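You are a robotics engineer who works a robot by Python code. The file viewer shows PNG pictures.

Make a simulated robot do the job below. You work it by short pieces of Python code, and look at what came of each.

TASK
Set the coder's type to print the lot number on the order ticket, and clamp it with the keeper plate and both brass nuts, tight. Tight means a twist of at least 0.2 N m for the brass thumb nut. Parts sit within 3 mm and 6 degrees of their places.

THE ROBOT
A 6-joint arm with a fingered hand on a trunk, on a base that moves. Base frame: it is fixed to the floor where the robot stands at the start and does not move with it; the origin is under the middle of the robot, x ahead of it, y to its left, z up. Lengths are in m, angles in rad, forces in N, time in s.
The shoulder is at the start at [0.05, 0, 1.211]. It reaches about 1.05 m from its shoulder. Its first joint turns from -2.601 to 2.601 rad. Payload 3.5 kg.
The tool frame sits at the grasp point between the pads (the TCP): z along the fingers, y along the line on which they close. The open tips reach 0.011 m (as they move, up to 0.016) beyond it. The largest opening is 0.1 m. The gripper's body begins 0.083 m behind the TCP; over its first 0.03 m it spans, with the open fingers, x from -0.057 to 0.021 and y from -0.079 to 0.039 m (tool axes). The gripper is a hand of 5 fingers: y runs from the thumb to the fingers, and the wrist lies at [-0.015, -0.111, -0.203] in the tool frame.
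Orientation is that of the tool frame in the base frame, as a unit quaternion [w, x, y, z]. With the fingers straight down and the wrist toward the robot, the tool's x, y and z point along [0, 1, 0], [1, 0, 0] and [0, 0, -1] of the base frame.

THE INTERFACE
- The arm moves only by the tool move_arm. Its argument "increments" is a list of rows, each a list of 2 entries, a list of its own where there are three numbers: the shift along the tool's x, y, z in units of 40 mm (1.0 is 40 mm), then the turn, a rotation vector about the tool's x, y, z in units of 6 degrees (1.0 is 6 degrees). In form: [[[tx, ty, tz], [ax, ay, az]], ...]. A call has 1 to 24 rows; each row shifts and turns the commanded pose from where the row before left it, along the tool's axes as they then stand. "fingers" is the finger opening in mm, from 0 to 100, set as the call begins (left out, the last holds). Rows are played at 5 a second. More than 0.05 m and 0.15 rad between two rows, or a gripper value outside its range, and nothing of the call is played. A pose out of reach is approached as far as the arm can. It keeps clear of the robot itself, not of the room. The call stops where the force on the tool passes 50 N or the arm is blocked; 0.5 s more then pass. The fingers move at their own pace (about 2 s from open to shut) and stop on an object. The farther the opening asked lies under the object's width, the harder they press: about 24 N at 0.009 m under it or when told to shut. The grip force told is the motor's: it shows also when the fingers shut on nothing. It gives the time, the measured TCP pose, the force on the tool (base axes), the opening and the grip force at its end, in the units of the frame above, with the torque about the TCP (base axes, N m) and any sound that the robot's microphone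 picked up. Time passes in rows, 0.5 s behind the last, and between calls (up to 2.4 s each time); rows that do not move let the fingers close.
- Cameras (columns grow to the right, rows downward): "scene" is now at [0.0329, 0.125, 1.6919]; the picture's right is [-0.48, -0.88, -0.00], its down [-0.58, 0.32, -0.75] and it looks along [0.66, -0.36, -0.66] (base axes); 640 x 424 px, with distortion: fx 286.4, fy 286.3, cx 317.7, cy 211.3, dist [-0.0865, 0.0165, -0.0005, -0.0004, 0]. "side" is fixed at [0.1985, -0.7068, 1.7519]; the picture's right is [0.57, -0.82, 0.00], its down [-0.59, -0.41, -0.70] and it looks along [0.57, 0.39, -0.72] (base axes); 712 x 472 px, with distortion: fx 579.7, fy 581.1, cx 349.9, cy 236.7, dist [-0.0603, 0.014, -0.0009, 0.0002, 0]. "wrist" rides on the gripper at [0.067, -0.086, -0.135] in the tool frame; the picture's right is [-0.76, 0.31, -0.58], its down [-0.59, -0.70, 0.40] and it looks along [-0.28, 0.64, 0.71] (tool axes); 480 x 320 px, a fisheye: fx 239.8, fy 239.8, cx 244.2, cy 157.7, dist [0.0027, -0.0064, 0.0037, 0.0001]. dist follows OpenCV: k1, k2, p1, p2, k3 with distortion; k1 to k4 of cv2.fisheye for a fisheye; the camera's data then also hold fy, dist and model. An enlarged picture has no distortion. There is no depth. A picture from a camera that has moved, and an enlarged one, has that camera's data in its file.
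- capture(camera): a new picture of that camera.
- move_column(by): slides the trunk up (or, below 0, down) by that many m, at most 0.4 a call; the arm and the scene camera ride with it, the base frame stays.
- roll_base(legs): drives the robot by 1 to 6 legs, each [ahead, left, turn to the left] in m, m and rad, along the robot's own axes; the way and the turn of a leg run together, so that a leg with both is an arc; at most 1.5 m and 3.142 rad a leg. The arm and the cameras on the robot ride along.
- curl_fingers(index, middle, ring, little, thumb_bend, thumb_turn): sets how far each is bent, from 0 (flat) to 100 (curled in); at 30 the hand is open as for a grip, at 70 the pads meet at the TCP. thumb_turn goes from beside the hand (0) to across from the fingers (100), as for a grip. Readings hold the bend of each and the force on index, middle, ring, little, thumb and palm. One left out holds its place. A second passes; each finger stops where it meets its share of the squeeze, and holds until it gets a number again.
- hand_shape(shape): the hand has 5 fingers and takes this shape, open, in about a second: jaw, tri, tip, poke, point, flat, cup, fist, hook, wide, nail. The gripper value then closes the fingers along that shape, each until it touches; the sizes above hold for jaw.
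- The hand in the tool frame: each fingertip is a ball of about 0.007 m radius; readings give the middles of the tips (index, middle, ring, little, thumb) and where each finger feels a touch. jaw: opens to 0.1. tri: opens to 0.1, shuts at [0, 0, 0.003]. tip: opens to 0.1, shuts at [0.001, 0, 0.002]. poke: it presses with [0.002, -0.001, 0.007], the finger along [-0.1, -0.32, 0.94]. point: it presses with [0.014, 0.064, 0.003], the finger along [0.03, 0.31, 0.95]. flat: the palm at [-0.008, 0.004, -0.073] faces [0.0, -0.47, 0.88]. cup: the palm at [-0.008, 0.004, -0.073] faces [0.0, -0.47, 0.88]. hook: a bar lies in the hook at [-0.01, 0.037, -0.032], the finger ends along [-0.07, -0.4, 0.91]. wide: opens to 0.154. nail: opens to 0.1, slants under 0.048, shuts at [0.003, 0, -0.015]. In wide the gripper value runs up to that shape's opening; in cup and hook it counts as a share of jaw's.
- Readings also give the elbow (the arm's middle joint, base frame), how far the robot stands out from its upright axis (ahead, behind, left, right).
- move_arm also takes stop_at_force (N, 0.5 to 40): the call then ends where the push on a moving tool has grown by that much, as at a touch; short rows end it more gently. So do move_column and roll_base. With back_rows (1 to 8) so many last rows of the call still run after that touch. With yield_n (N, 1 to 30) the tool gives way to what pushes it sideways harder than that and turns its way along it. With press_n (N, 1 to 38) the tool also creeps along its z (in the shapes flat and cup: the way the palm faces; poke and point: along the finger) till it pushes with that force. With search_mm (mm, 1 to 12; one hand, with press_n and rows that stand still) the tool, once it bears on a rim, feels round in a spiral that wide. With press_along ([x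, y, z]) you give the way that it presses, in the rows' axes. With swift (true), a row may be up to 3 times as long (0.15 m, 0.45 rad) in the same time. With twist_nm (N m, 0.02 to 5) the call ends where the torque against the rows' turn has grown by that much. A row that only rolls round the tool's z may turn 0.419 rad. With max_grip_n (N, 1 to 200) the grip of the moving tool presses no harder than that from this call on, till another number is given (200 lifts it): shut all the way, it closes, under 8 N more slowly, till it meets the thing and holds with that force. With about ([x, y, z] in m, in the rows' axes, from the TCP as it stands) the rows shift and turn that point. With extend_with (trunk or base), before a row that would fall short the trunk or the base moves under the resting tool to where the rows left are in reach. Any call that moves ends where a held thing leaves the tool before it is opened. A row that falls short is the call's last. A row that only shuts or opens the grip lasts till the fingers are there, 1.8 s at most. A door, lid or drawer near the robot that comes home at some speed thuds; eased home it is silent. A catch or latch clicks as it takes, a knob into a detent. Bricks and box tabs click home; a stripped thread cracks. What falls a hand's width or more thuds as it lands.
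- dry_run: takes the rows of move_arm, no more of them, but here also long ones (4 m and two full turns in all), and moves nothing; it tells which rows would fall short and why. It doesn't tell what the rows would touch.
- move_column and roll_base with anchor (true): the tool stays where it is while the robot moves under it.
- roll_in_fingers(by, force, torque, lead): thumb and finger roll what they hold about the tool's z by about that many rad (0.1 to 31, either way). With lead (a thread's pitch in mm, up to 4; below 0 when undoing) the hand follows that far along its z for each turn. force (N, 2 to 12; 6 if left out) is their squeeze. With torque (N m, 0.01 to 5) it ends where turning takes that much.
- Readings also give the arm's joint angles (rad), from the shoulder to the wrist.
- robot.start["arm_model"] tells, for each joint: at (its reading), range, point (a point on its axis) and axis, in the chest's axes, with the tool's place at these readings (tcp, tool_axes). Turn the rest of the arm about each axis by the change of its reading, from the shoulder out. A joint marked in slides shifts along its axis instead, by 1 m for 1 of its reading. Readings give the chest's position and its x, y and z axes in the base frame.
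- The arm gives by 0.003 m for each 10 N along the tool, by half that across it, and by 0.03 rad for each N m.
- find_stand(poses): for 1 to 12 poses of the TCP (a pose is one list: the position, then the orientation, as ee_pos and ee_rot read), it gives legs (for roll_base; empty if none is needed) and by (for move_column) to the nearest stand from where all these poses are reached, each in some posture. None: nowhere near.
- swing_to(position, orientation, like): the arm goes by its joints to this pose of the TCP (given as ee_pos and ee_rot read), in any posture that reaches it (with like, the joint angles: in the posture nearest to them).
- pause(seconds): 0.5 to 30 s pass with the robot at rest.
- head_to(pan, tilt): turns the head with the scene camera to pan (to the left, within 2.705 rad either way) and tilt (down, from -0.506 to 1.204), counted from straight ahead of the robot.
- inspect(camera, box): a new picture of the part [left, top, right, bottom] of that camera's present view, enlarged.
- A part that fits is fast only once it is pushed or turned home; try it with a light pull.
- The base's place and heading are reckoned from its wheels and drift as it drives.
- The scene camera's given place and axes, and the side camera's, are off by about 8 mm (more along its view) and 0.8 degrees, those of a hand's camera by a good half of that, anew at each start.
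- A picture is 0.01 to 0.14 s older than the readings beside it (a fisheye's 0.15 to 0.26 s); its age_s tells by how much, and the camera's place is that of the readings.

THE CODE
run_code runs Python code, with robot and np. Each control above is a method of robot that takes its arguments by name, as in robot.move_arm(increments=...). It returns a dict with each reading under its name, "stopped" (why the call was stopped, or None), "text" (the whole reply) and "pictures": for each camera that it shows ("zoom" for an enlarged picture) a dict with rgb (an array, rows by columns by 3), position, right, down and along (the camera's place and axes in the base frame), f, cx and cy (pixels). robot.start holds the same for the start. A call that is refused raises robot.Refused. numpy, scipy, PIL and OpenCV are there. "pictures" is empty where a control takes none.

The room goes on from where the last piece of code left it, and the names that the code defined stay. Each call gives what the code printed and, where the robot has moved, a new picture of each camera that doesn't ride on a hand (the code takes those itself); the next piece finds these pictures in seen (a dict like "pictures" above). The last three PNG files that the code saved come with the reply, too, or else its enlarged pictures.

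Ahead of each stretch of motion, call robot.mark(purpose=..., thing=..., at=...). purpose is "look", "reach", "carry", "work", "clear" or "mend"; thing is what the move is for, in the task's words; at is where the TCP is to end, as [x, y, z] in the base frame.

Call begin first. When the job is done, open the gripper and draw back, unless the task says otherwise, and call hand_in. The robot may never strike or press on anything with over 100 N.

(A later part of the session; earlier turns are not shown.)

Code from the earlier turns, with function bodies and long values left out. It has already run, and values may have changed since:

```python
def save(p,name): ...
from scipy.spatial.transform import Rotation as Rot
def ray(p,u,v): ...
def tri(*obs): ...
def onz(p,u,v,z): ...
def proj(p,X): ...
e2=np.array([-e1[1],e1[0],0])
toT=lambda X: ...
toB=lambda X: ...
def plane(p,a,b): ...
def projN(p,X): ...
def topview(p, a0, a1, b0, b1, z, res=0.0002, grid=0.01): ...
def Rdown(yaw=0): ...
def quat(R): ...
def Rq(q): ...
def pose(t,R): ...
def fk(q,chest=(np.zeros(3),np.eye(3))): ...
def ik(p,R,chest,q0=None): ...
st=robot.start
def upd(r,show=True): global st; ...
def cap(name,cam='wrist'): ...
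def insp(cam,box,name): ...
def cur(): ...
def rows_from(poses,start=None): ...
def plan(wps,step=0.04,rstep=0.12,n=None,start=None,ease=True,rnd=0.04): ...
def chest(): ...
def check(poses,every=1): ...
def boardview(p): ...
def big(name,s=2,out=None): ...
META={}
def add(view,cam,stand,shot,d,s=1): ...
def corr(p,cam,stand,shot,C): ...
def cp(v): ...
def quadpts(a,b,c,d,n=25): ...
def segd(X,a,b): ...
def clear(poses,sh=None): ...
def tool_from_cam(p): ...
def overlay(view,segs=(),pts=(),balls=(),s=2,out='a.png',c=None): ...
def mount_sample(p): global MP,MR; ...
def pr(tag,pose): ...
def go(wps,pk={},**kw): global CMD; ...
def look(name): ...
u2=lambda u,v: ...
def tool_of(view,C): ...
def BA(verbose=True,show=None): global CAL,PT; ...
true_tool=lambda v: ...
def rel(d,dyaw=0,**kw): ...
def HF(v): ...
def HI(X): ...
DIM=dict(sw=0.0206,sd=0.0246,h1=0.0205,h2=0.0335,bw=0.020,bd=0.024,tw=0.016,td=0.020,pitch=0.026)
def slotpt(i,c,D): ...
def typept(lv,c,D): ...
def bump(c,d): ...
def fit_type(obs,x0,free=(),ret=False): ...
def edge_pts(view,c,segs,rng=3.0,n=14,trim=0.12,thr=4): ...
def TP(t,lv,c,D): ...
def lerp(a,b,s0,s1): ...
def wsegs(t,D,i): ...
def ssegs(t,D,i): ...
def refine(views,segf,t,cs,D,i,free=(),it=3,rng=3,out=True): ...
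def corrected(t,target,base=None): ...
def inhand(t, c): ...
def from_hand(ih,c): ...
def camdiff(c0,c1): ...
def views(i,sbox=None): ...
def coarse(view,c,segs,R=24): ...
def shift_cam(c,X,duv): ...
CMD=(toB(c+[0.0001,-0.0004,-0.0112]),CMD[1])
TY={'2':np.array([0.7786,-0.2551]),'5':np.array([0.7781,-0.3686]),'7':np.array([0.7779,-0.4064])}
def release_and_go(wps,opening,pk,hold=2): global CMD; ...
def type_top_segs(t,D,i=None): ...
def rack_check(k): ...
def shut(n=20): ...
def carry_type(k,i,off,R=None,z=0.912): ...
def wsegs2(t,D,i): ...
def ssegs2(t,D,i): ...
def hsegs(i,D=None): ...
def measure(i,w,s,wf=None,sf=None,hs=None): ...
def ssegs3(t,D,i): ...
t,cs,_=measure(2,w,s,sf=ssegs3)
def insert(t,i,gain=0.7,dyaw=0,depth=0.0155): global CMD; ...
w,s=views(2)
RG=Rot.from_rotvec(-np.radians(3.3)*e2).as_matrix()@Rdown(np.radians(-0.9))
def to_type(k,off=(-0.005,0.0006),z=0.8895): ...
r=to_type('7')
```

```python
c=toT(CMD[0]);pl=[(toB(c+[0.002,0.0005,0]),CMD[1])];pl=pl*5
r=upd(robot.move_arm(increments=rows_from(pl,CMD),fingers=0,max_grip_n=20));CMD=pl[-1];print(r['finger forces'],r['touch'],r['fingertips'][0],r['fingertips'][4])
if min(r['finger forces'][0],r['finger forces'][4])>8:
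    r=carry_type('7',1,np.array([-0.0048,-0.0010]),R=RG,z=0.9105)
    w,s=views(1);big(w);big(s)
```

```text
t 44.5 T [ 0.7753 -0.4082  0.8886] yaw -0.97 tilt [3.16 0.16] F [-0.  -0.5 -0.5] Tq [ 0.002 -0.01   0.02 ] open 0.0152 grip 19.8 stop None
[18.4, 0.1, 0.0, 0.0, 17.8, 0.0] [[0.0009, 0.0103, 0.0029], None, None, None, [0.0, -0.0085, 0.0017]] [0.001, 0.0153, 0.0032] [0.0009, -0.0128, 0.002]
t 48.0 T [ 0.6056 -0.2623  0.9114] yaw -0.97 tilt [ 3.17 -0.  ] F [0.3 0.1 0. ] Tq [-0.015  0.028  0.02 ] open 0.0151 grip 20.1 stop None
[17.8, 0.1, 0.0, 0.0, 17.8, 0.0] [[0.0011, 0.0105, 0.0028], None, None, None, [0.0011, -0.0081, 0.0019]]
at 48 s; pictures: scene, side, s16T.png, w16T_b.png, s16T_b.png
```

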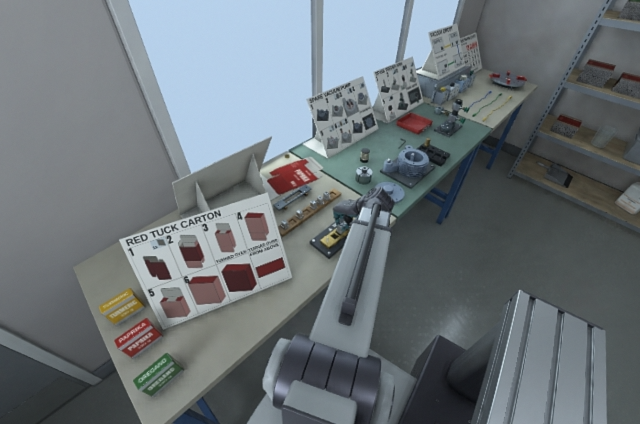

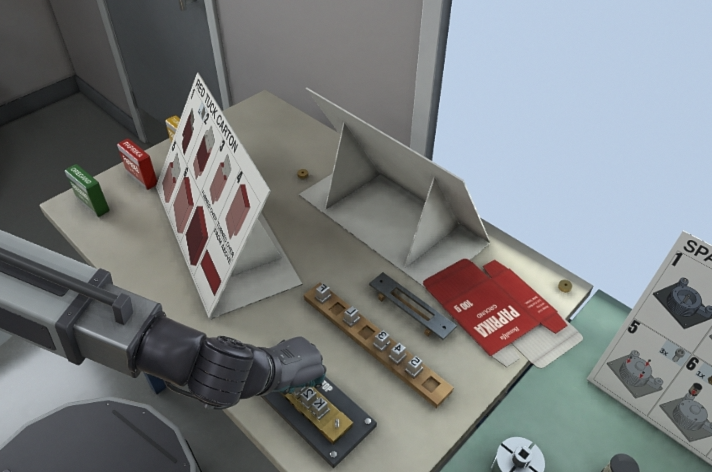

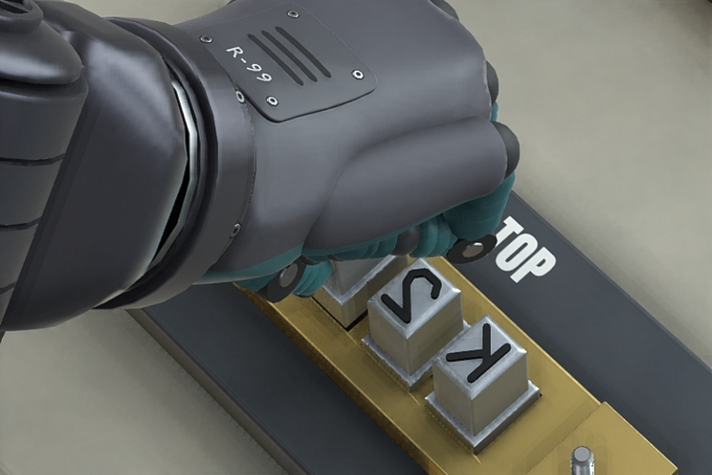

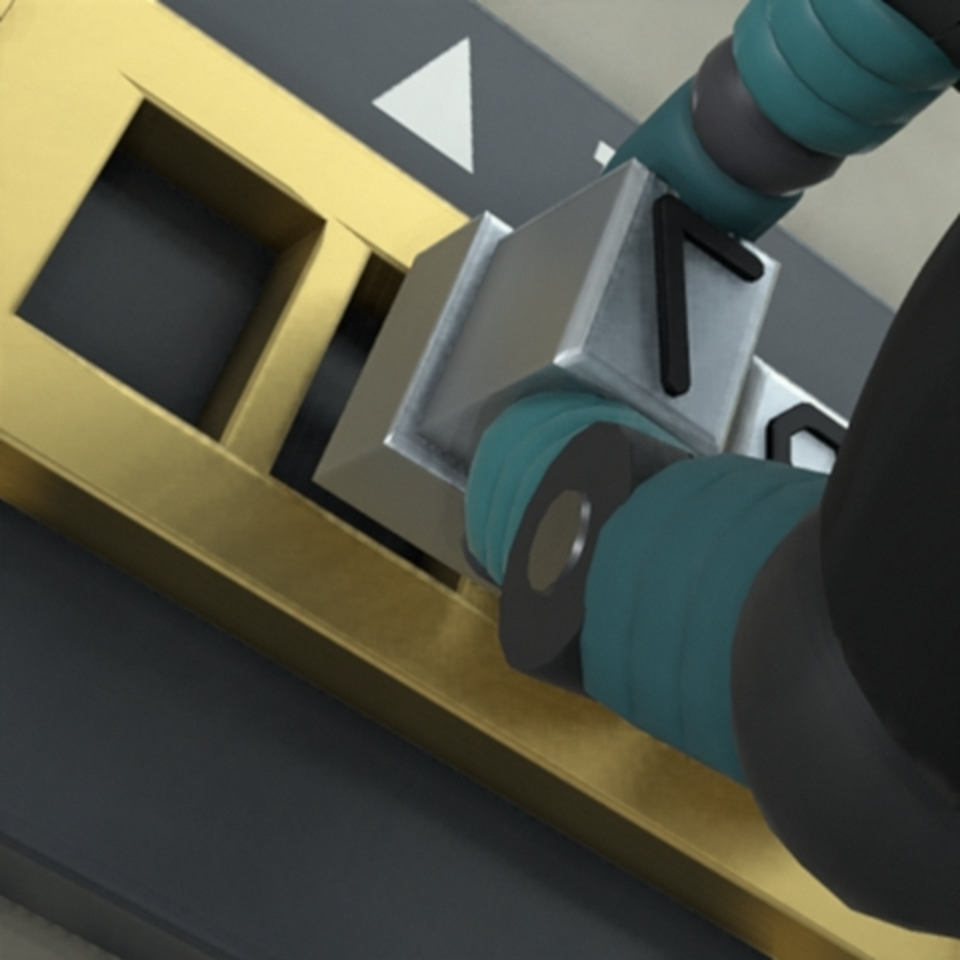

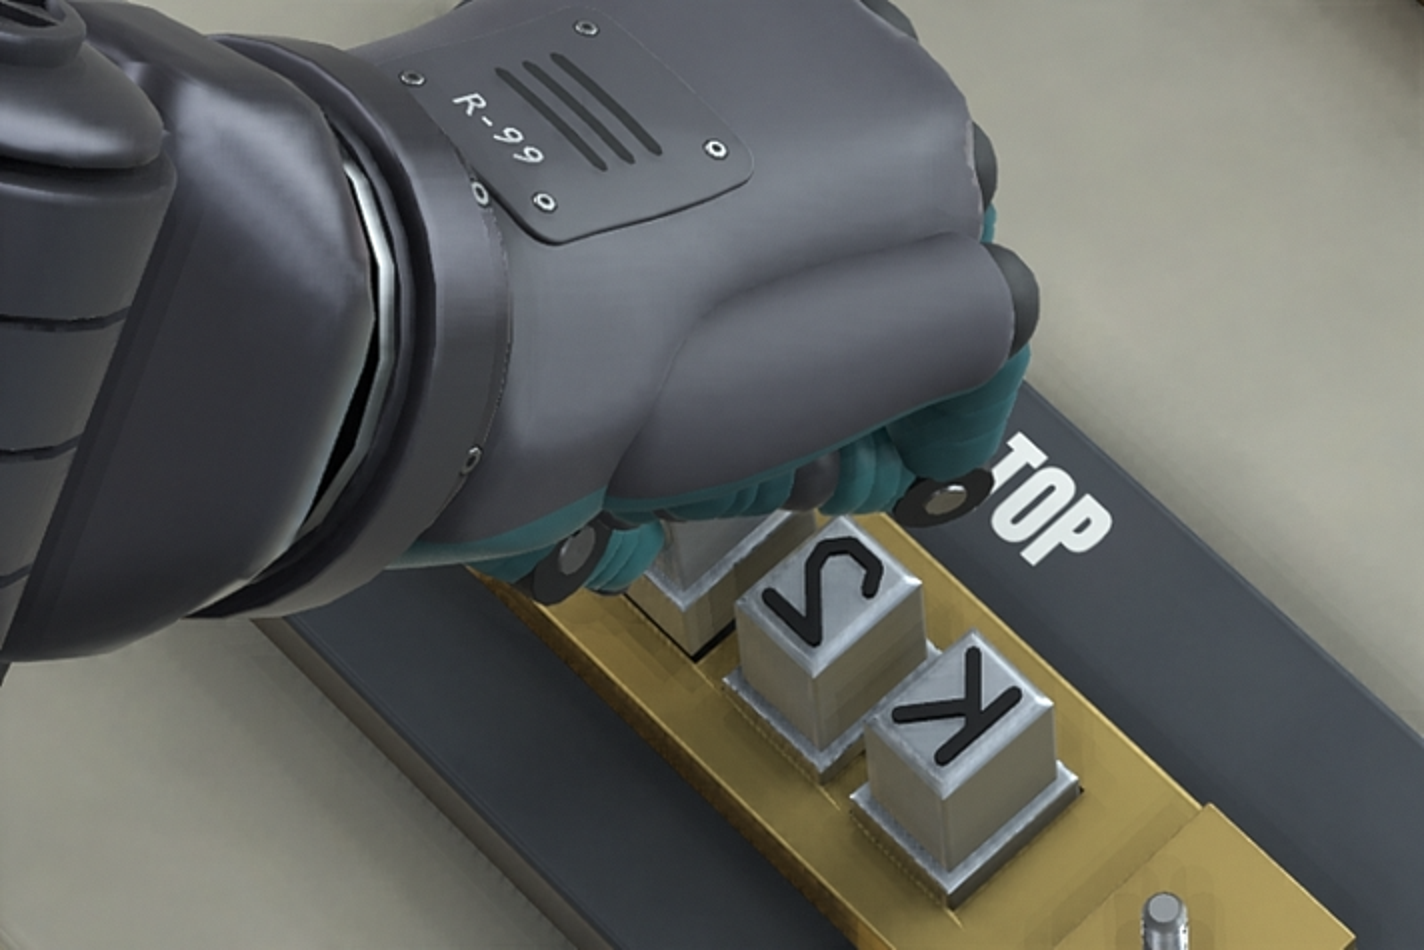

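```python
obs={w:{'s0FL':(145,97),'s0FR':(329,220),'s0NR':(219,442),'s0NL':(15,312),'s1FL':(372,250),'s1NL':(270,476),'s1NR':(459,593),'TA':(468,37),'TL':(371,102),'TR':(472,174),
 't_FL':(635,158),'t_FR':(780,263),'t_NL':(556,361),'t_NR':(720,457),'f_FL':(487,211),'f_NL':(386,440),'b_FL':(416,256),'b_NL':(314,479)},
 s:{'b_NR':(692,655),'f_NR':(683,609),'s1NR':(696,661),'stR':(1164,907)}}
t,cs,D=fit_type(obs,[0,0.013,0.005])
t,cs,_=refine([w,s],[wsegs2,ssegs3],t,cs,DIM,1,rng=2,it=3)
```

```text
bottom centre mm [-1.63 11.44  5.83] sd [0.15 0.1  0.25] rot deg [-0.05 -1.4  -0.14] [0.21 0.22 0.22]
{}
{'w16T:s0NL': array([0.1, 1.3]), 'w16T:s1NL': array([-0.4, -1.3]), 'w16T:TA': array([ 1.7, -1.6]), 'w16T:TL': array([-1.3,  3.3]), 'w16T:t_NR': array([-1.2,  6.1]), 's16T:stR': array([-1.1, -0.2])}
edges: bottom centre mm [-1.65 11.43  5.99] slot b 13.0 sd [0.07 0.04 0.12] rot deg [-0.28 -2.31  0.  ] [0.15 0.23 0.11] med res 0.25 [177, 58]
{}
at 48 s; pictures: a.png, b.png
```

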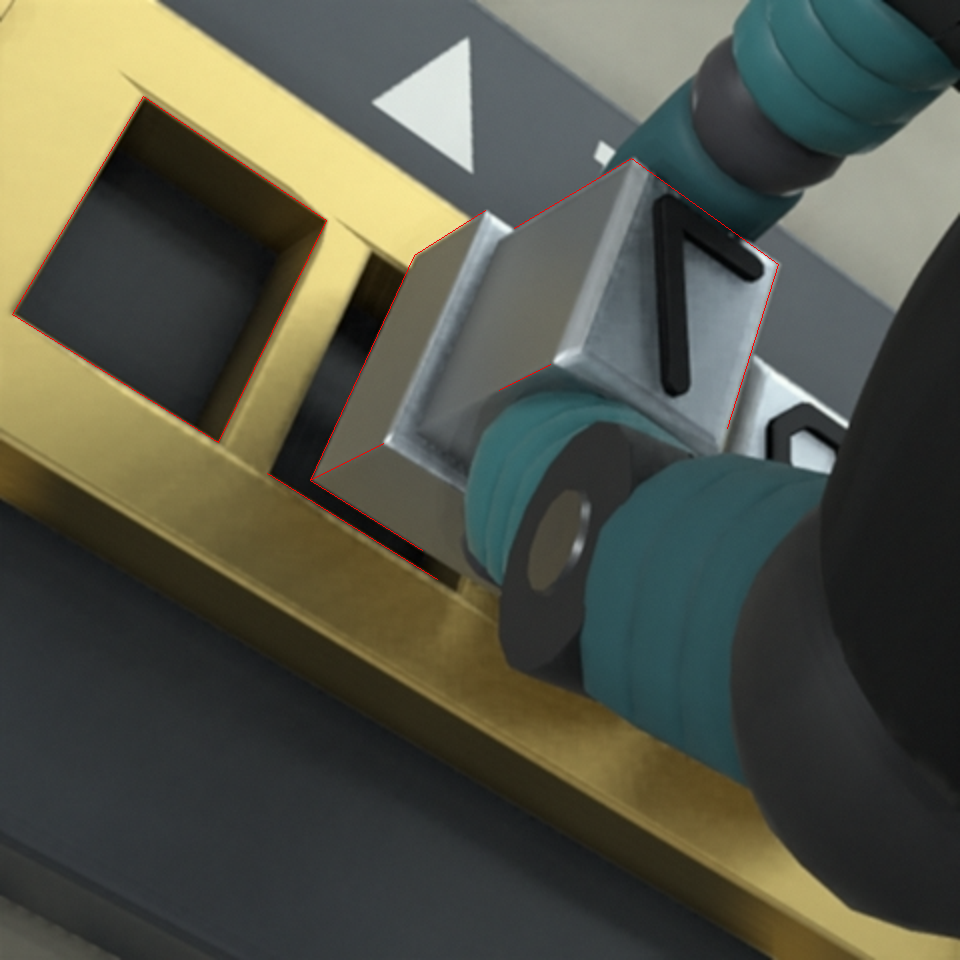

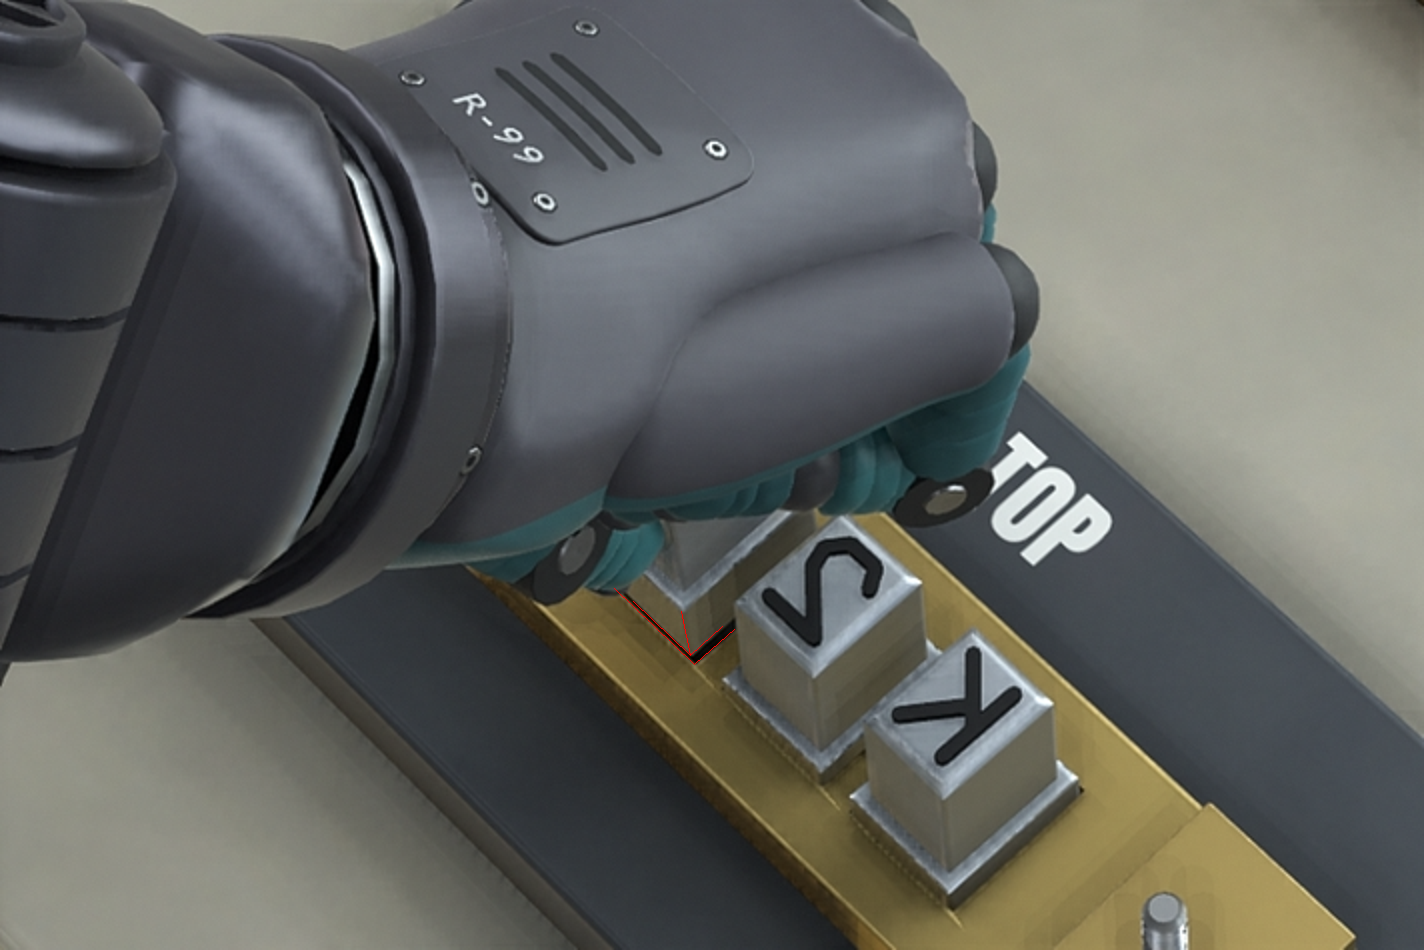

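```python
t[3:]=np.radians([-0.2,-1.9,0]);IH=inhand(t,cs[0])
r=go([corrected(t,[-0.0002,0.0128,0.0025])],pk=dict(n=3),hold=2)
w,s=views(1);t,cs,_=measure(1,w,s,sf=ssegs3)
```

```text
t 49.1 T [ 0.6078 -0.261   0.9084] yaw -1.13 tilt [1.43 0.43] F [-0.4 -0.2 -0.3] Tq [0.015 0.033 0.   ] open 0.0151 grip 19.8 stop None
holder shift [-2. -7.] type shift [0. 0.]
edges: bottom centre mm [-1.13 12.64  2.25] slot b 13.0 sd [0.06 0.04 0.11] rot deg [ 0.08 -0.67 -0.02] [0.14 0.22 0.12] med res 0.21 [161, 65]
{}
at 49 s; pictures: scene, side, s17T.png, a.png, b.png
```

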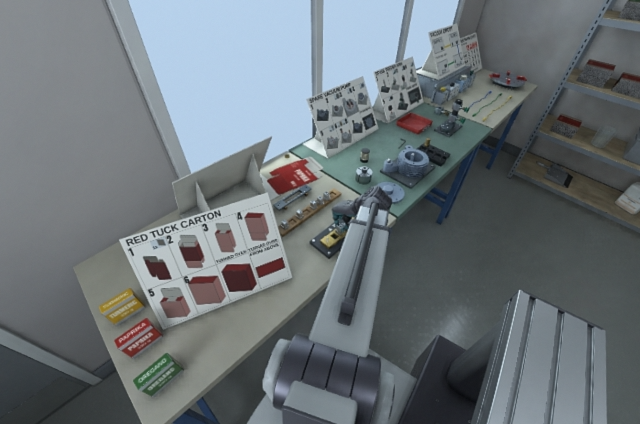

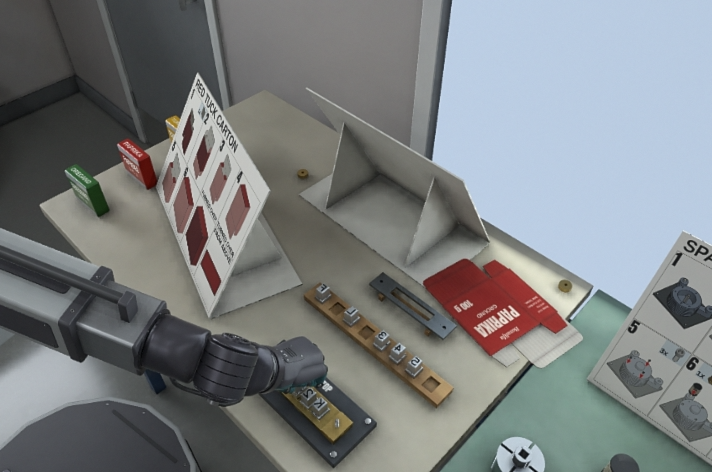

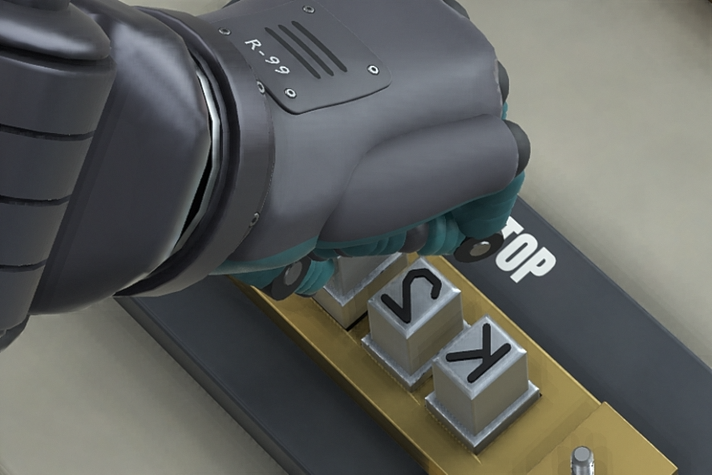

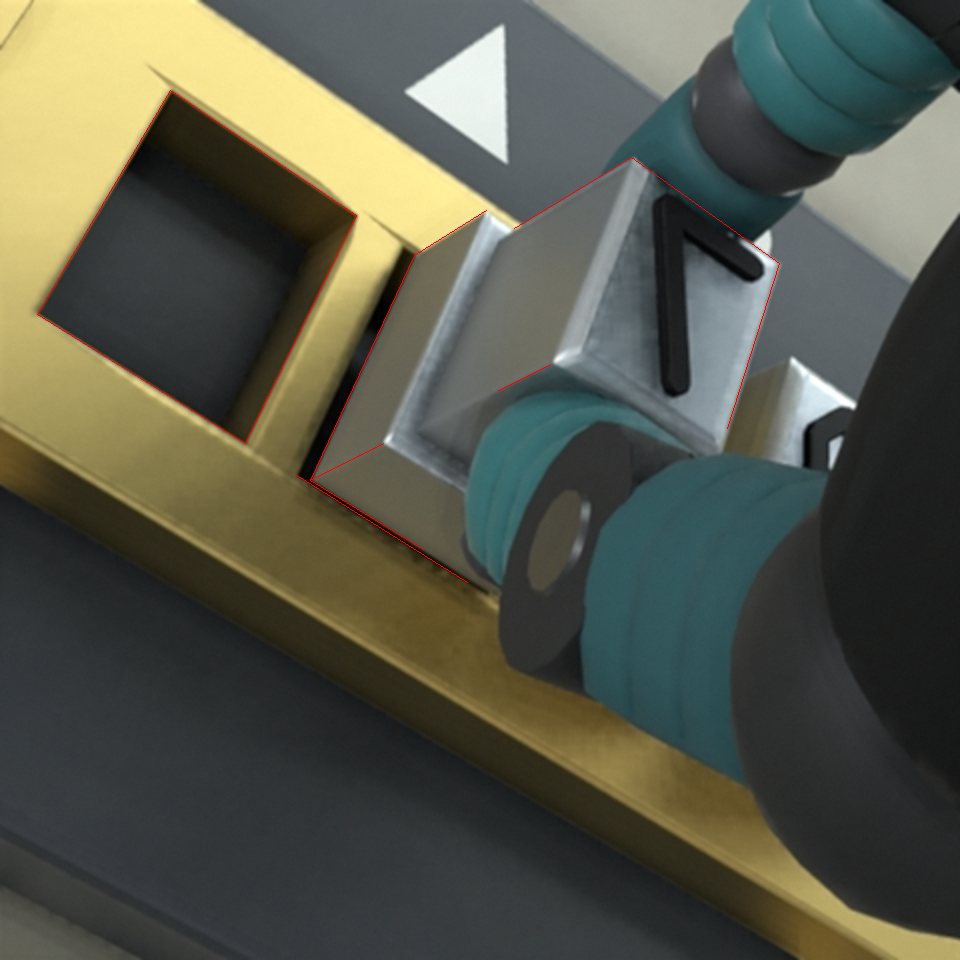

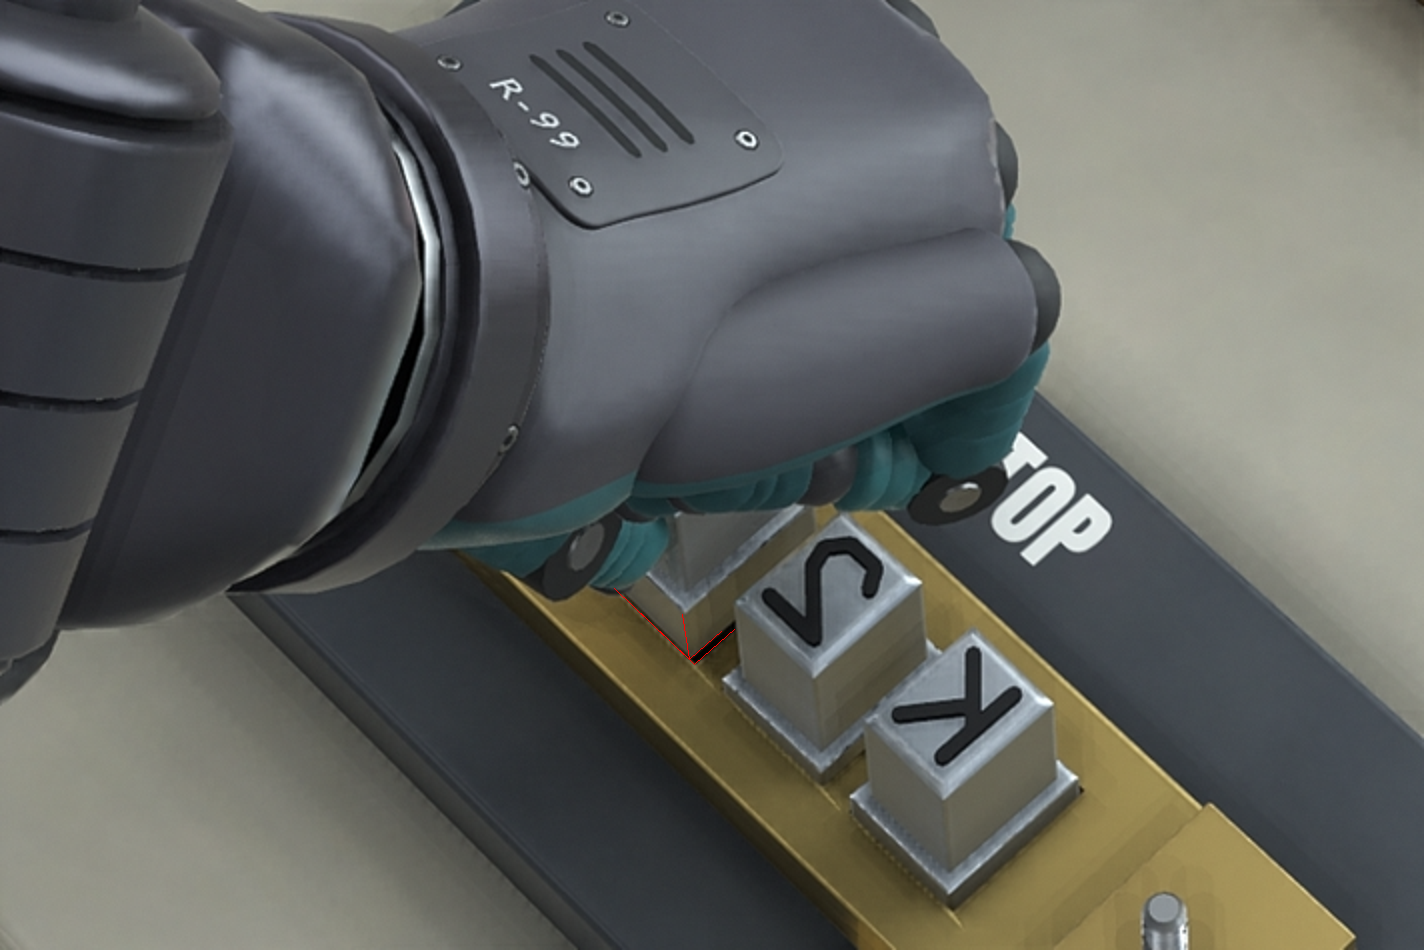

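```python
t[3:]=np.radians([0,-0.3,0])
r=insert(t,1,gain=0.8)
w,s=views(1);big(w);big(s)
```

```text
t 51.4 T [ 0.6081 -0.2604  0.8965] yaw -1.20 tilt [1.37 0.18] F [ 0.4 -0.   1.4] Tq [ 0.003 -0.02   0.   ] open 0.0152 grip 20.1 stop stopped in row 9: the force on the tool changed by as much as was asked; the commanded pose now lies on the row's line, as far along as the tool got
sank mm 11.9 [19.0, 0.1, 0.0, 0.0, 19.0, 0.1]
at 51 s; pictures: scene, side, s18T.png, w18T_b.png, s18T_b.png
```

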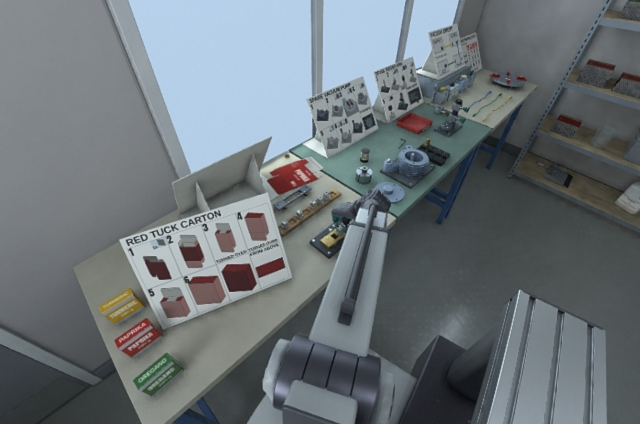

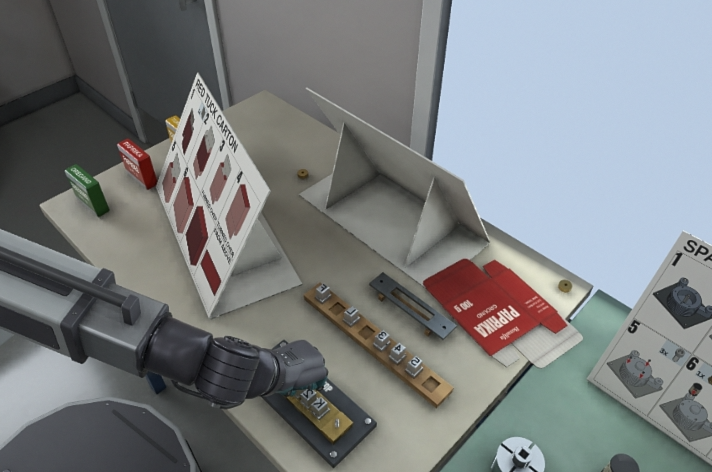

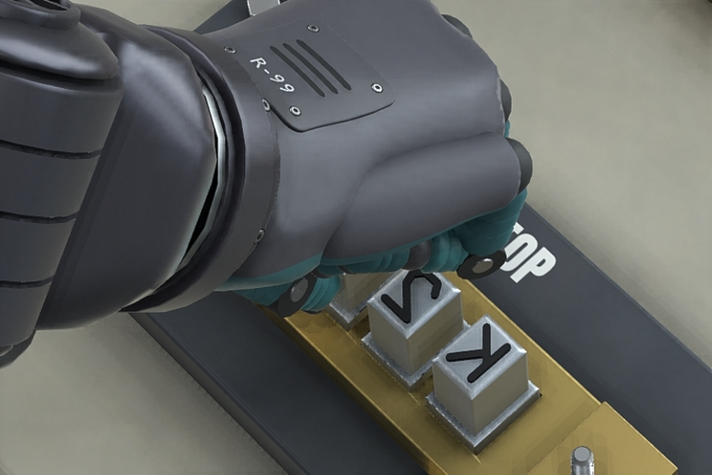

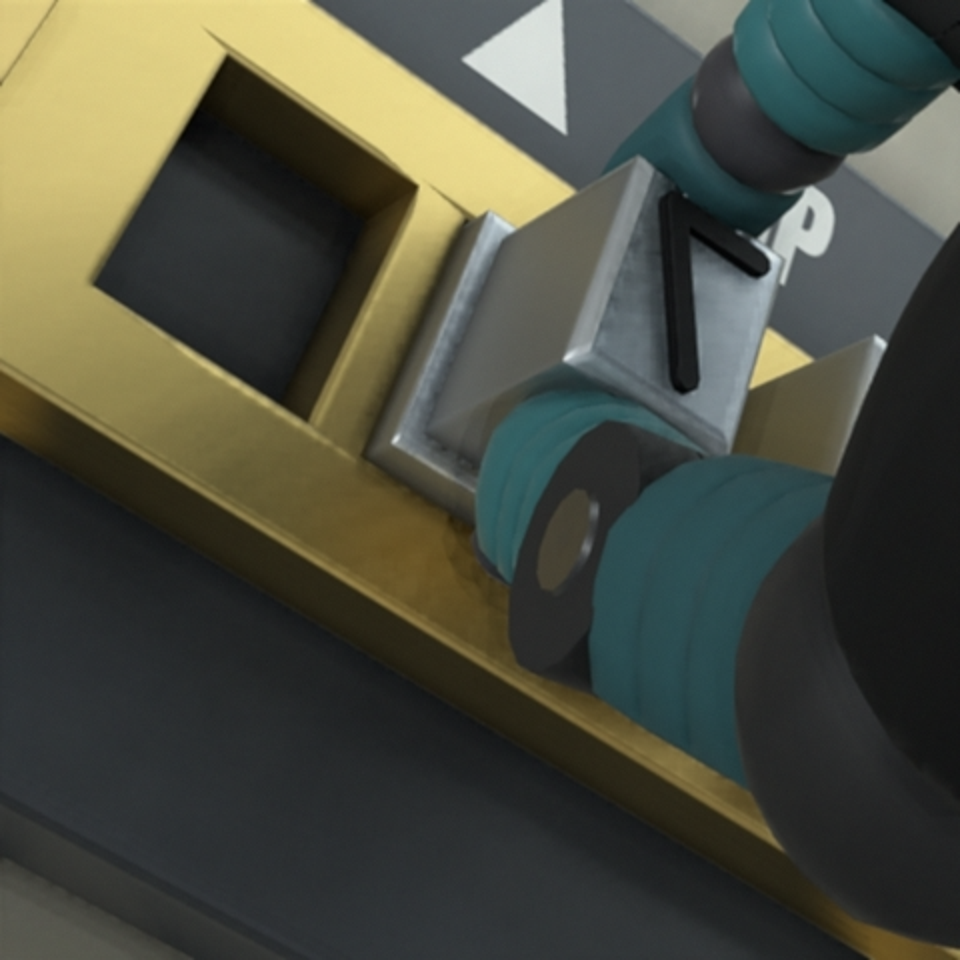

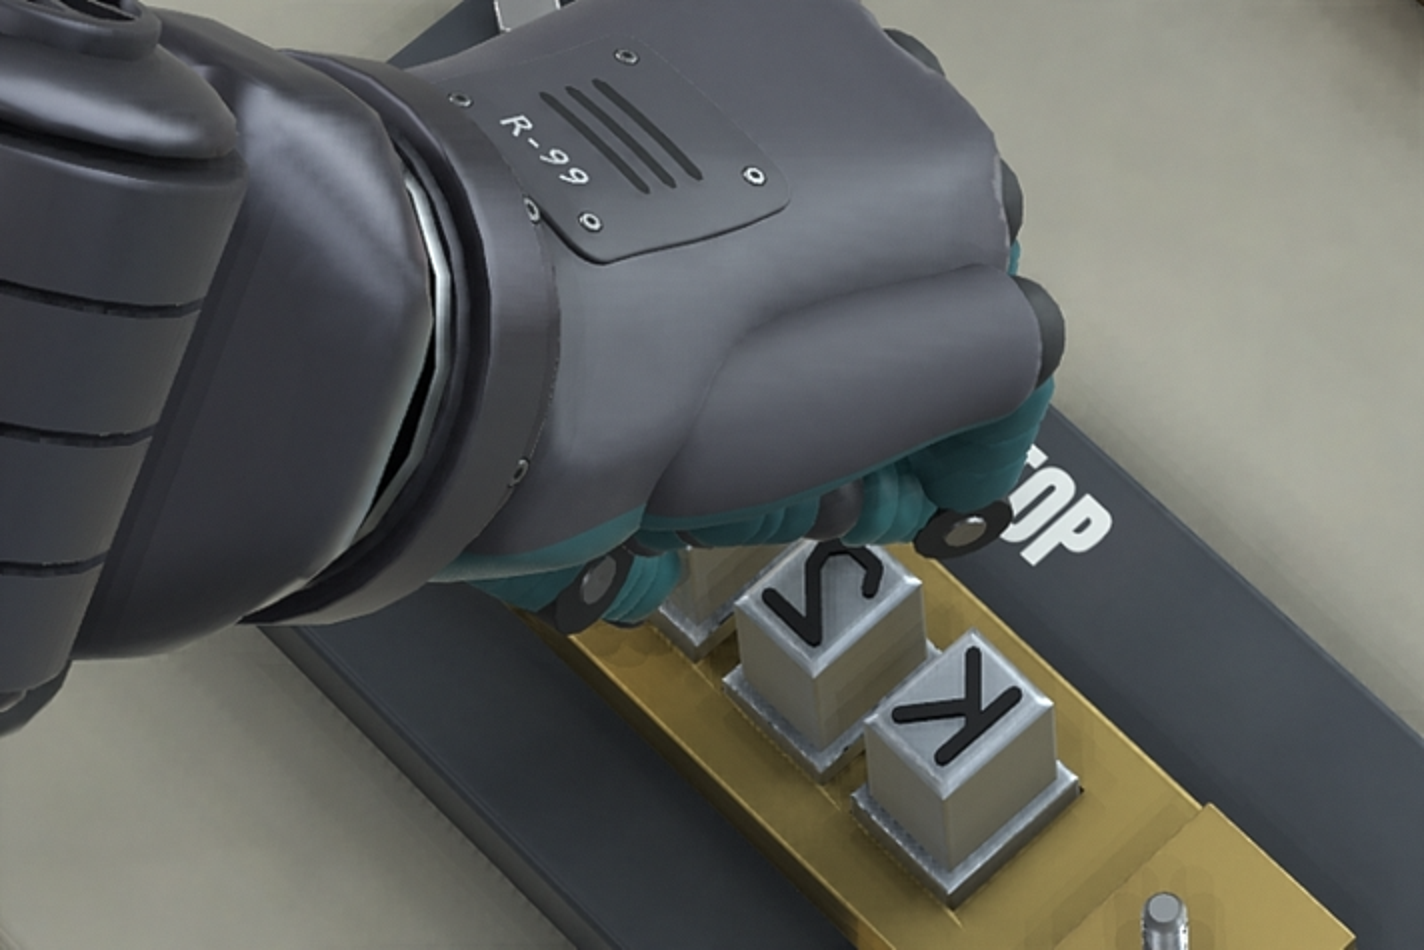

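```python
pr('cmd at seat',CMD)
RG=Rot.from_rotvec(-np.radians(1.8)*e2).as_matrix()@Rdown(np.radians(-0.9))
r=to_type('5',off=(-0.003,0.001));rack_check('5')
```

```text
cmd at seat [ 0.6075 -0.2593  0.8952] yaw -0.91 tilt [1.1  0.22]
t 55.5 T [ 0.7762 -0.3692  0.8914] yaw -0.88 tilt [ 1.55 -0.12] F [-0.3  0.1  0.4] Tq [-0.002  0.01  -0.02 ] open 0.0366 grip 0.1 stop None
shift px [3. 1.] type top in tool mm [ 0.8  1.  -2.6]
at 56 s; pictures: scene, side, w19T.png, a.png
```

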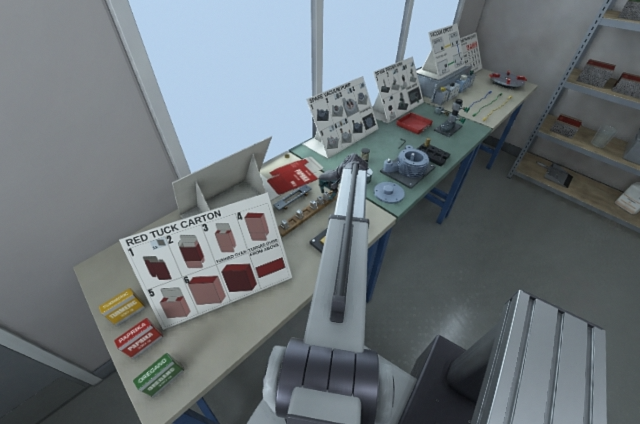

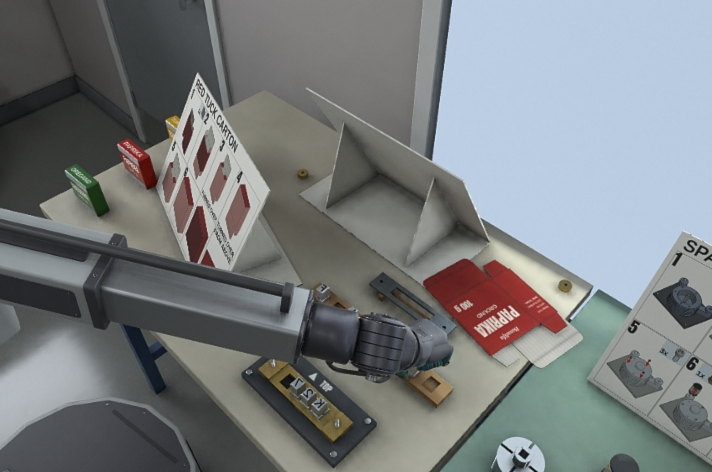

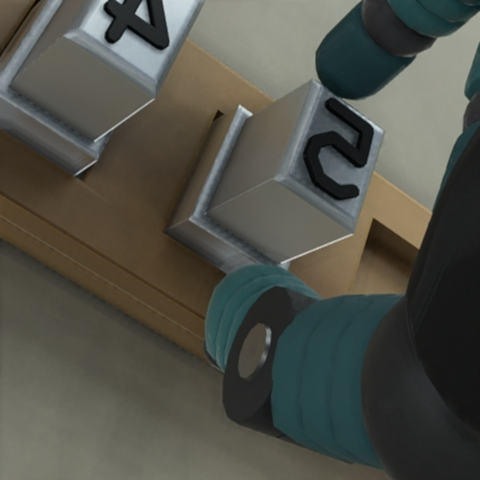

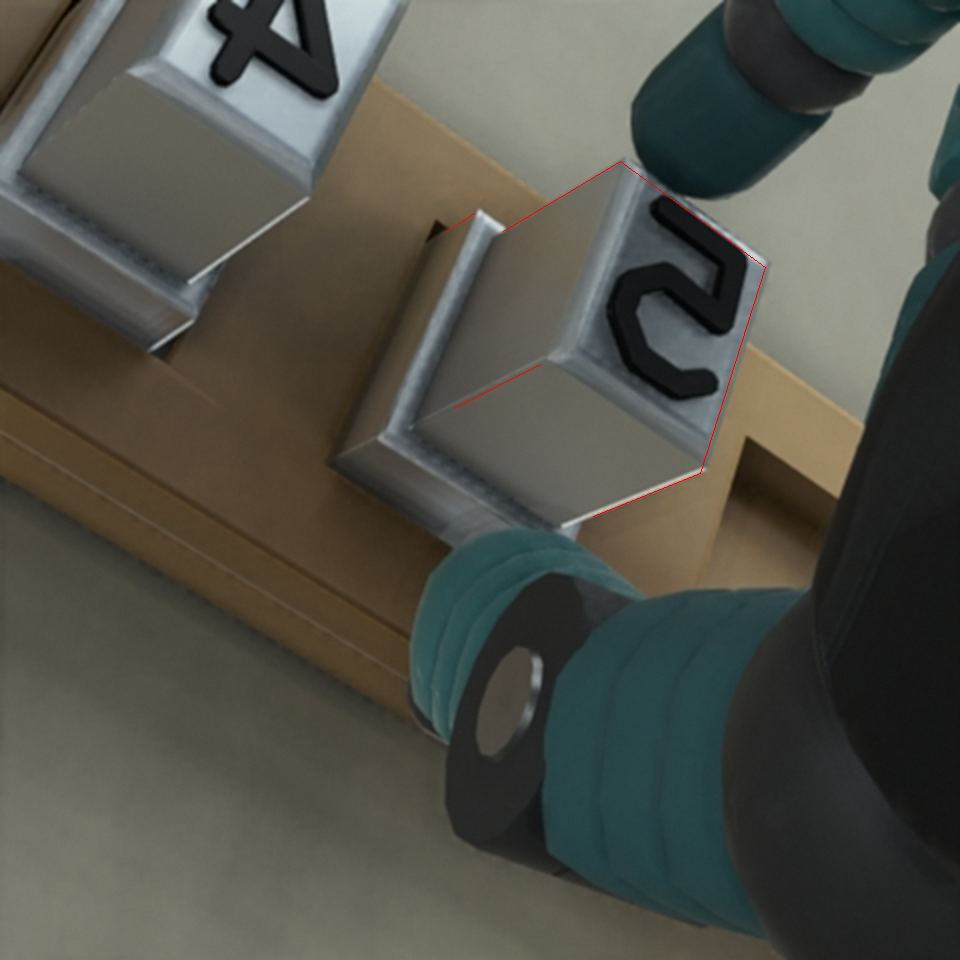

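```python
c=toT(CMD[0]);pl=[(toB(c+[0,0,-0.002]),CMD[1])]*5
r=upd(robot.move_arm(increments=rows_from(pl,CMD),fingers=0,max_grip_n=20));CMD=pl[-1];print(r['finger forces'],r['touch'],r['fingertips'][0],r['fingertips'][4])
if min(r['finger forces'][0],r['finger forces'][4])>8:
    r=carry_type('5',0,np.array([-0.002,0.0003]),R=RG,z=0.909)
    w,s=views(0);insp('wrist',[130,130,275,275],'w20W');META['w20W']=META[w];big('w20W');big(w);big(s)
```

```text
t 57.0 T [ 0.7766 -0.3702  0.8886] yaw -0.88 tilt [ 1.55 -0.12] F [-0.1  0.3  0.2] Tq [-0.016 -0.023  0.   ] open 0.0178 grip 19.9 stop None
[13.3, 0.0, 0.0, 0.0, 13.3, 0.1] [[-0.0002, 0.012, 0.0034], None, None, None, [-0.0004, -0.0088, 0.002]] [0.0004, 0.0166, 0.0027] [0.0006, -0.0125, 0.0023]
t 60.5 T [ 0.6089 -0.2353  0.9112] yaw -0.88 tilt [ 1.55 -0.12] F [0.1 0.6 0.4] Tq [ 0.028  0.015 -0.02 ] open 0.0144 grip 20.2 stop None
[17.6, 0.0, 0.0, 0.0, 17.5, 0.1] [[0.0021, 0.0126, 0.0029], None, None, None, [0.001, -0.0068, 0.0032]]
at 61 s; pictures: scene, side, w20W_b.png, w20T_b.png, s20T_b.png
```

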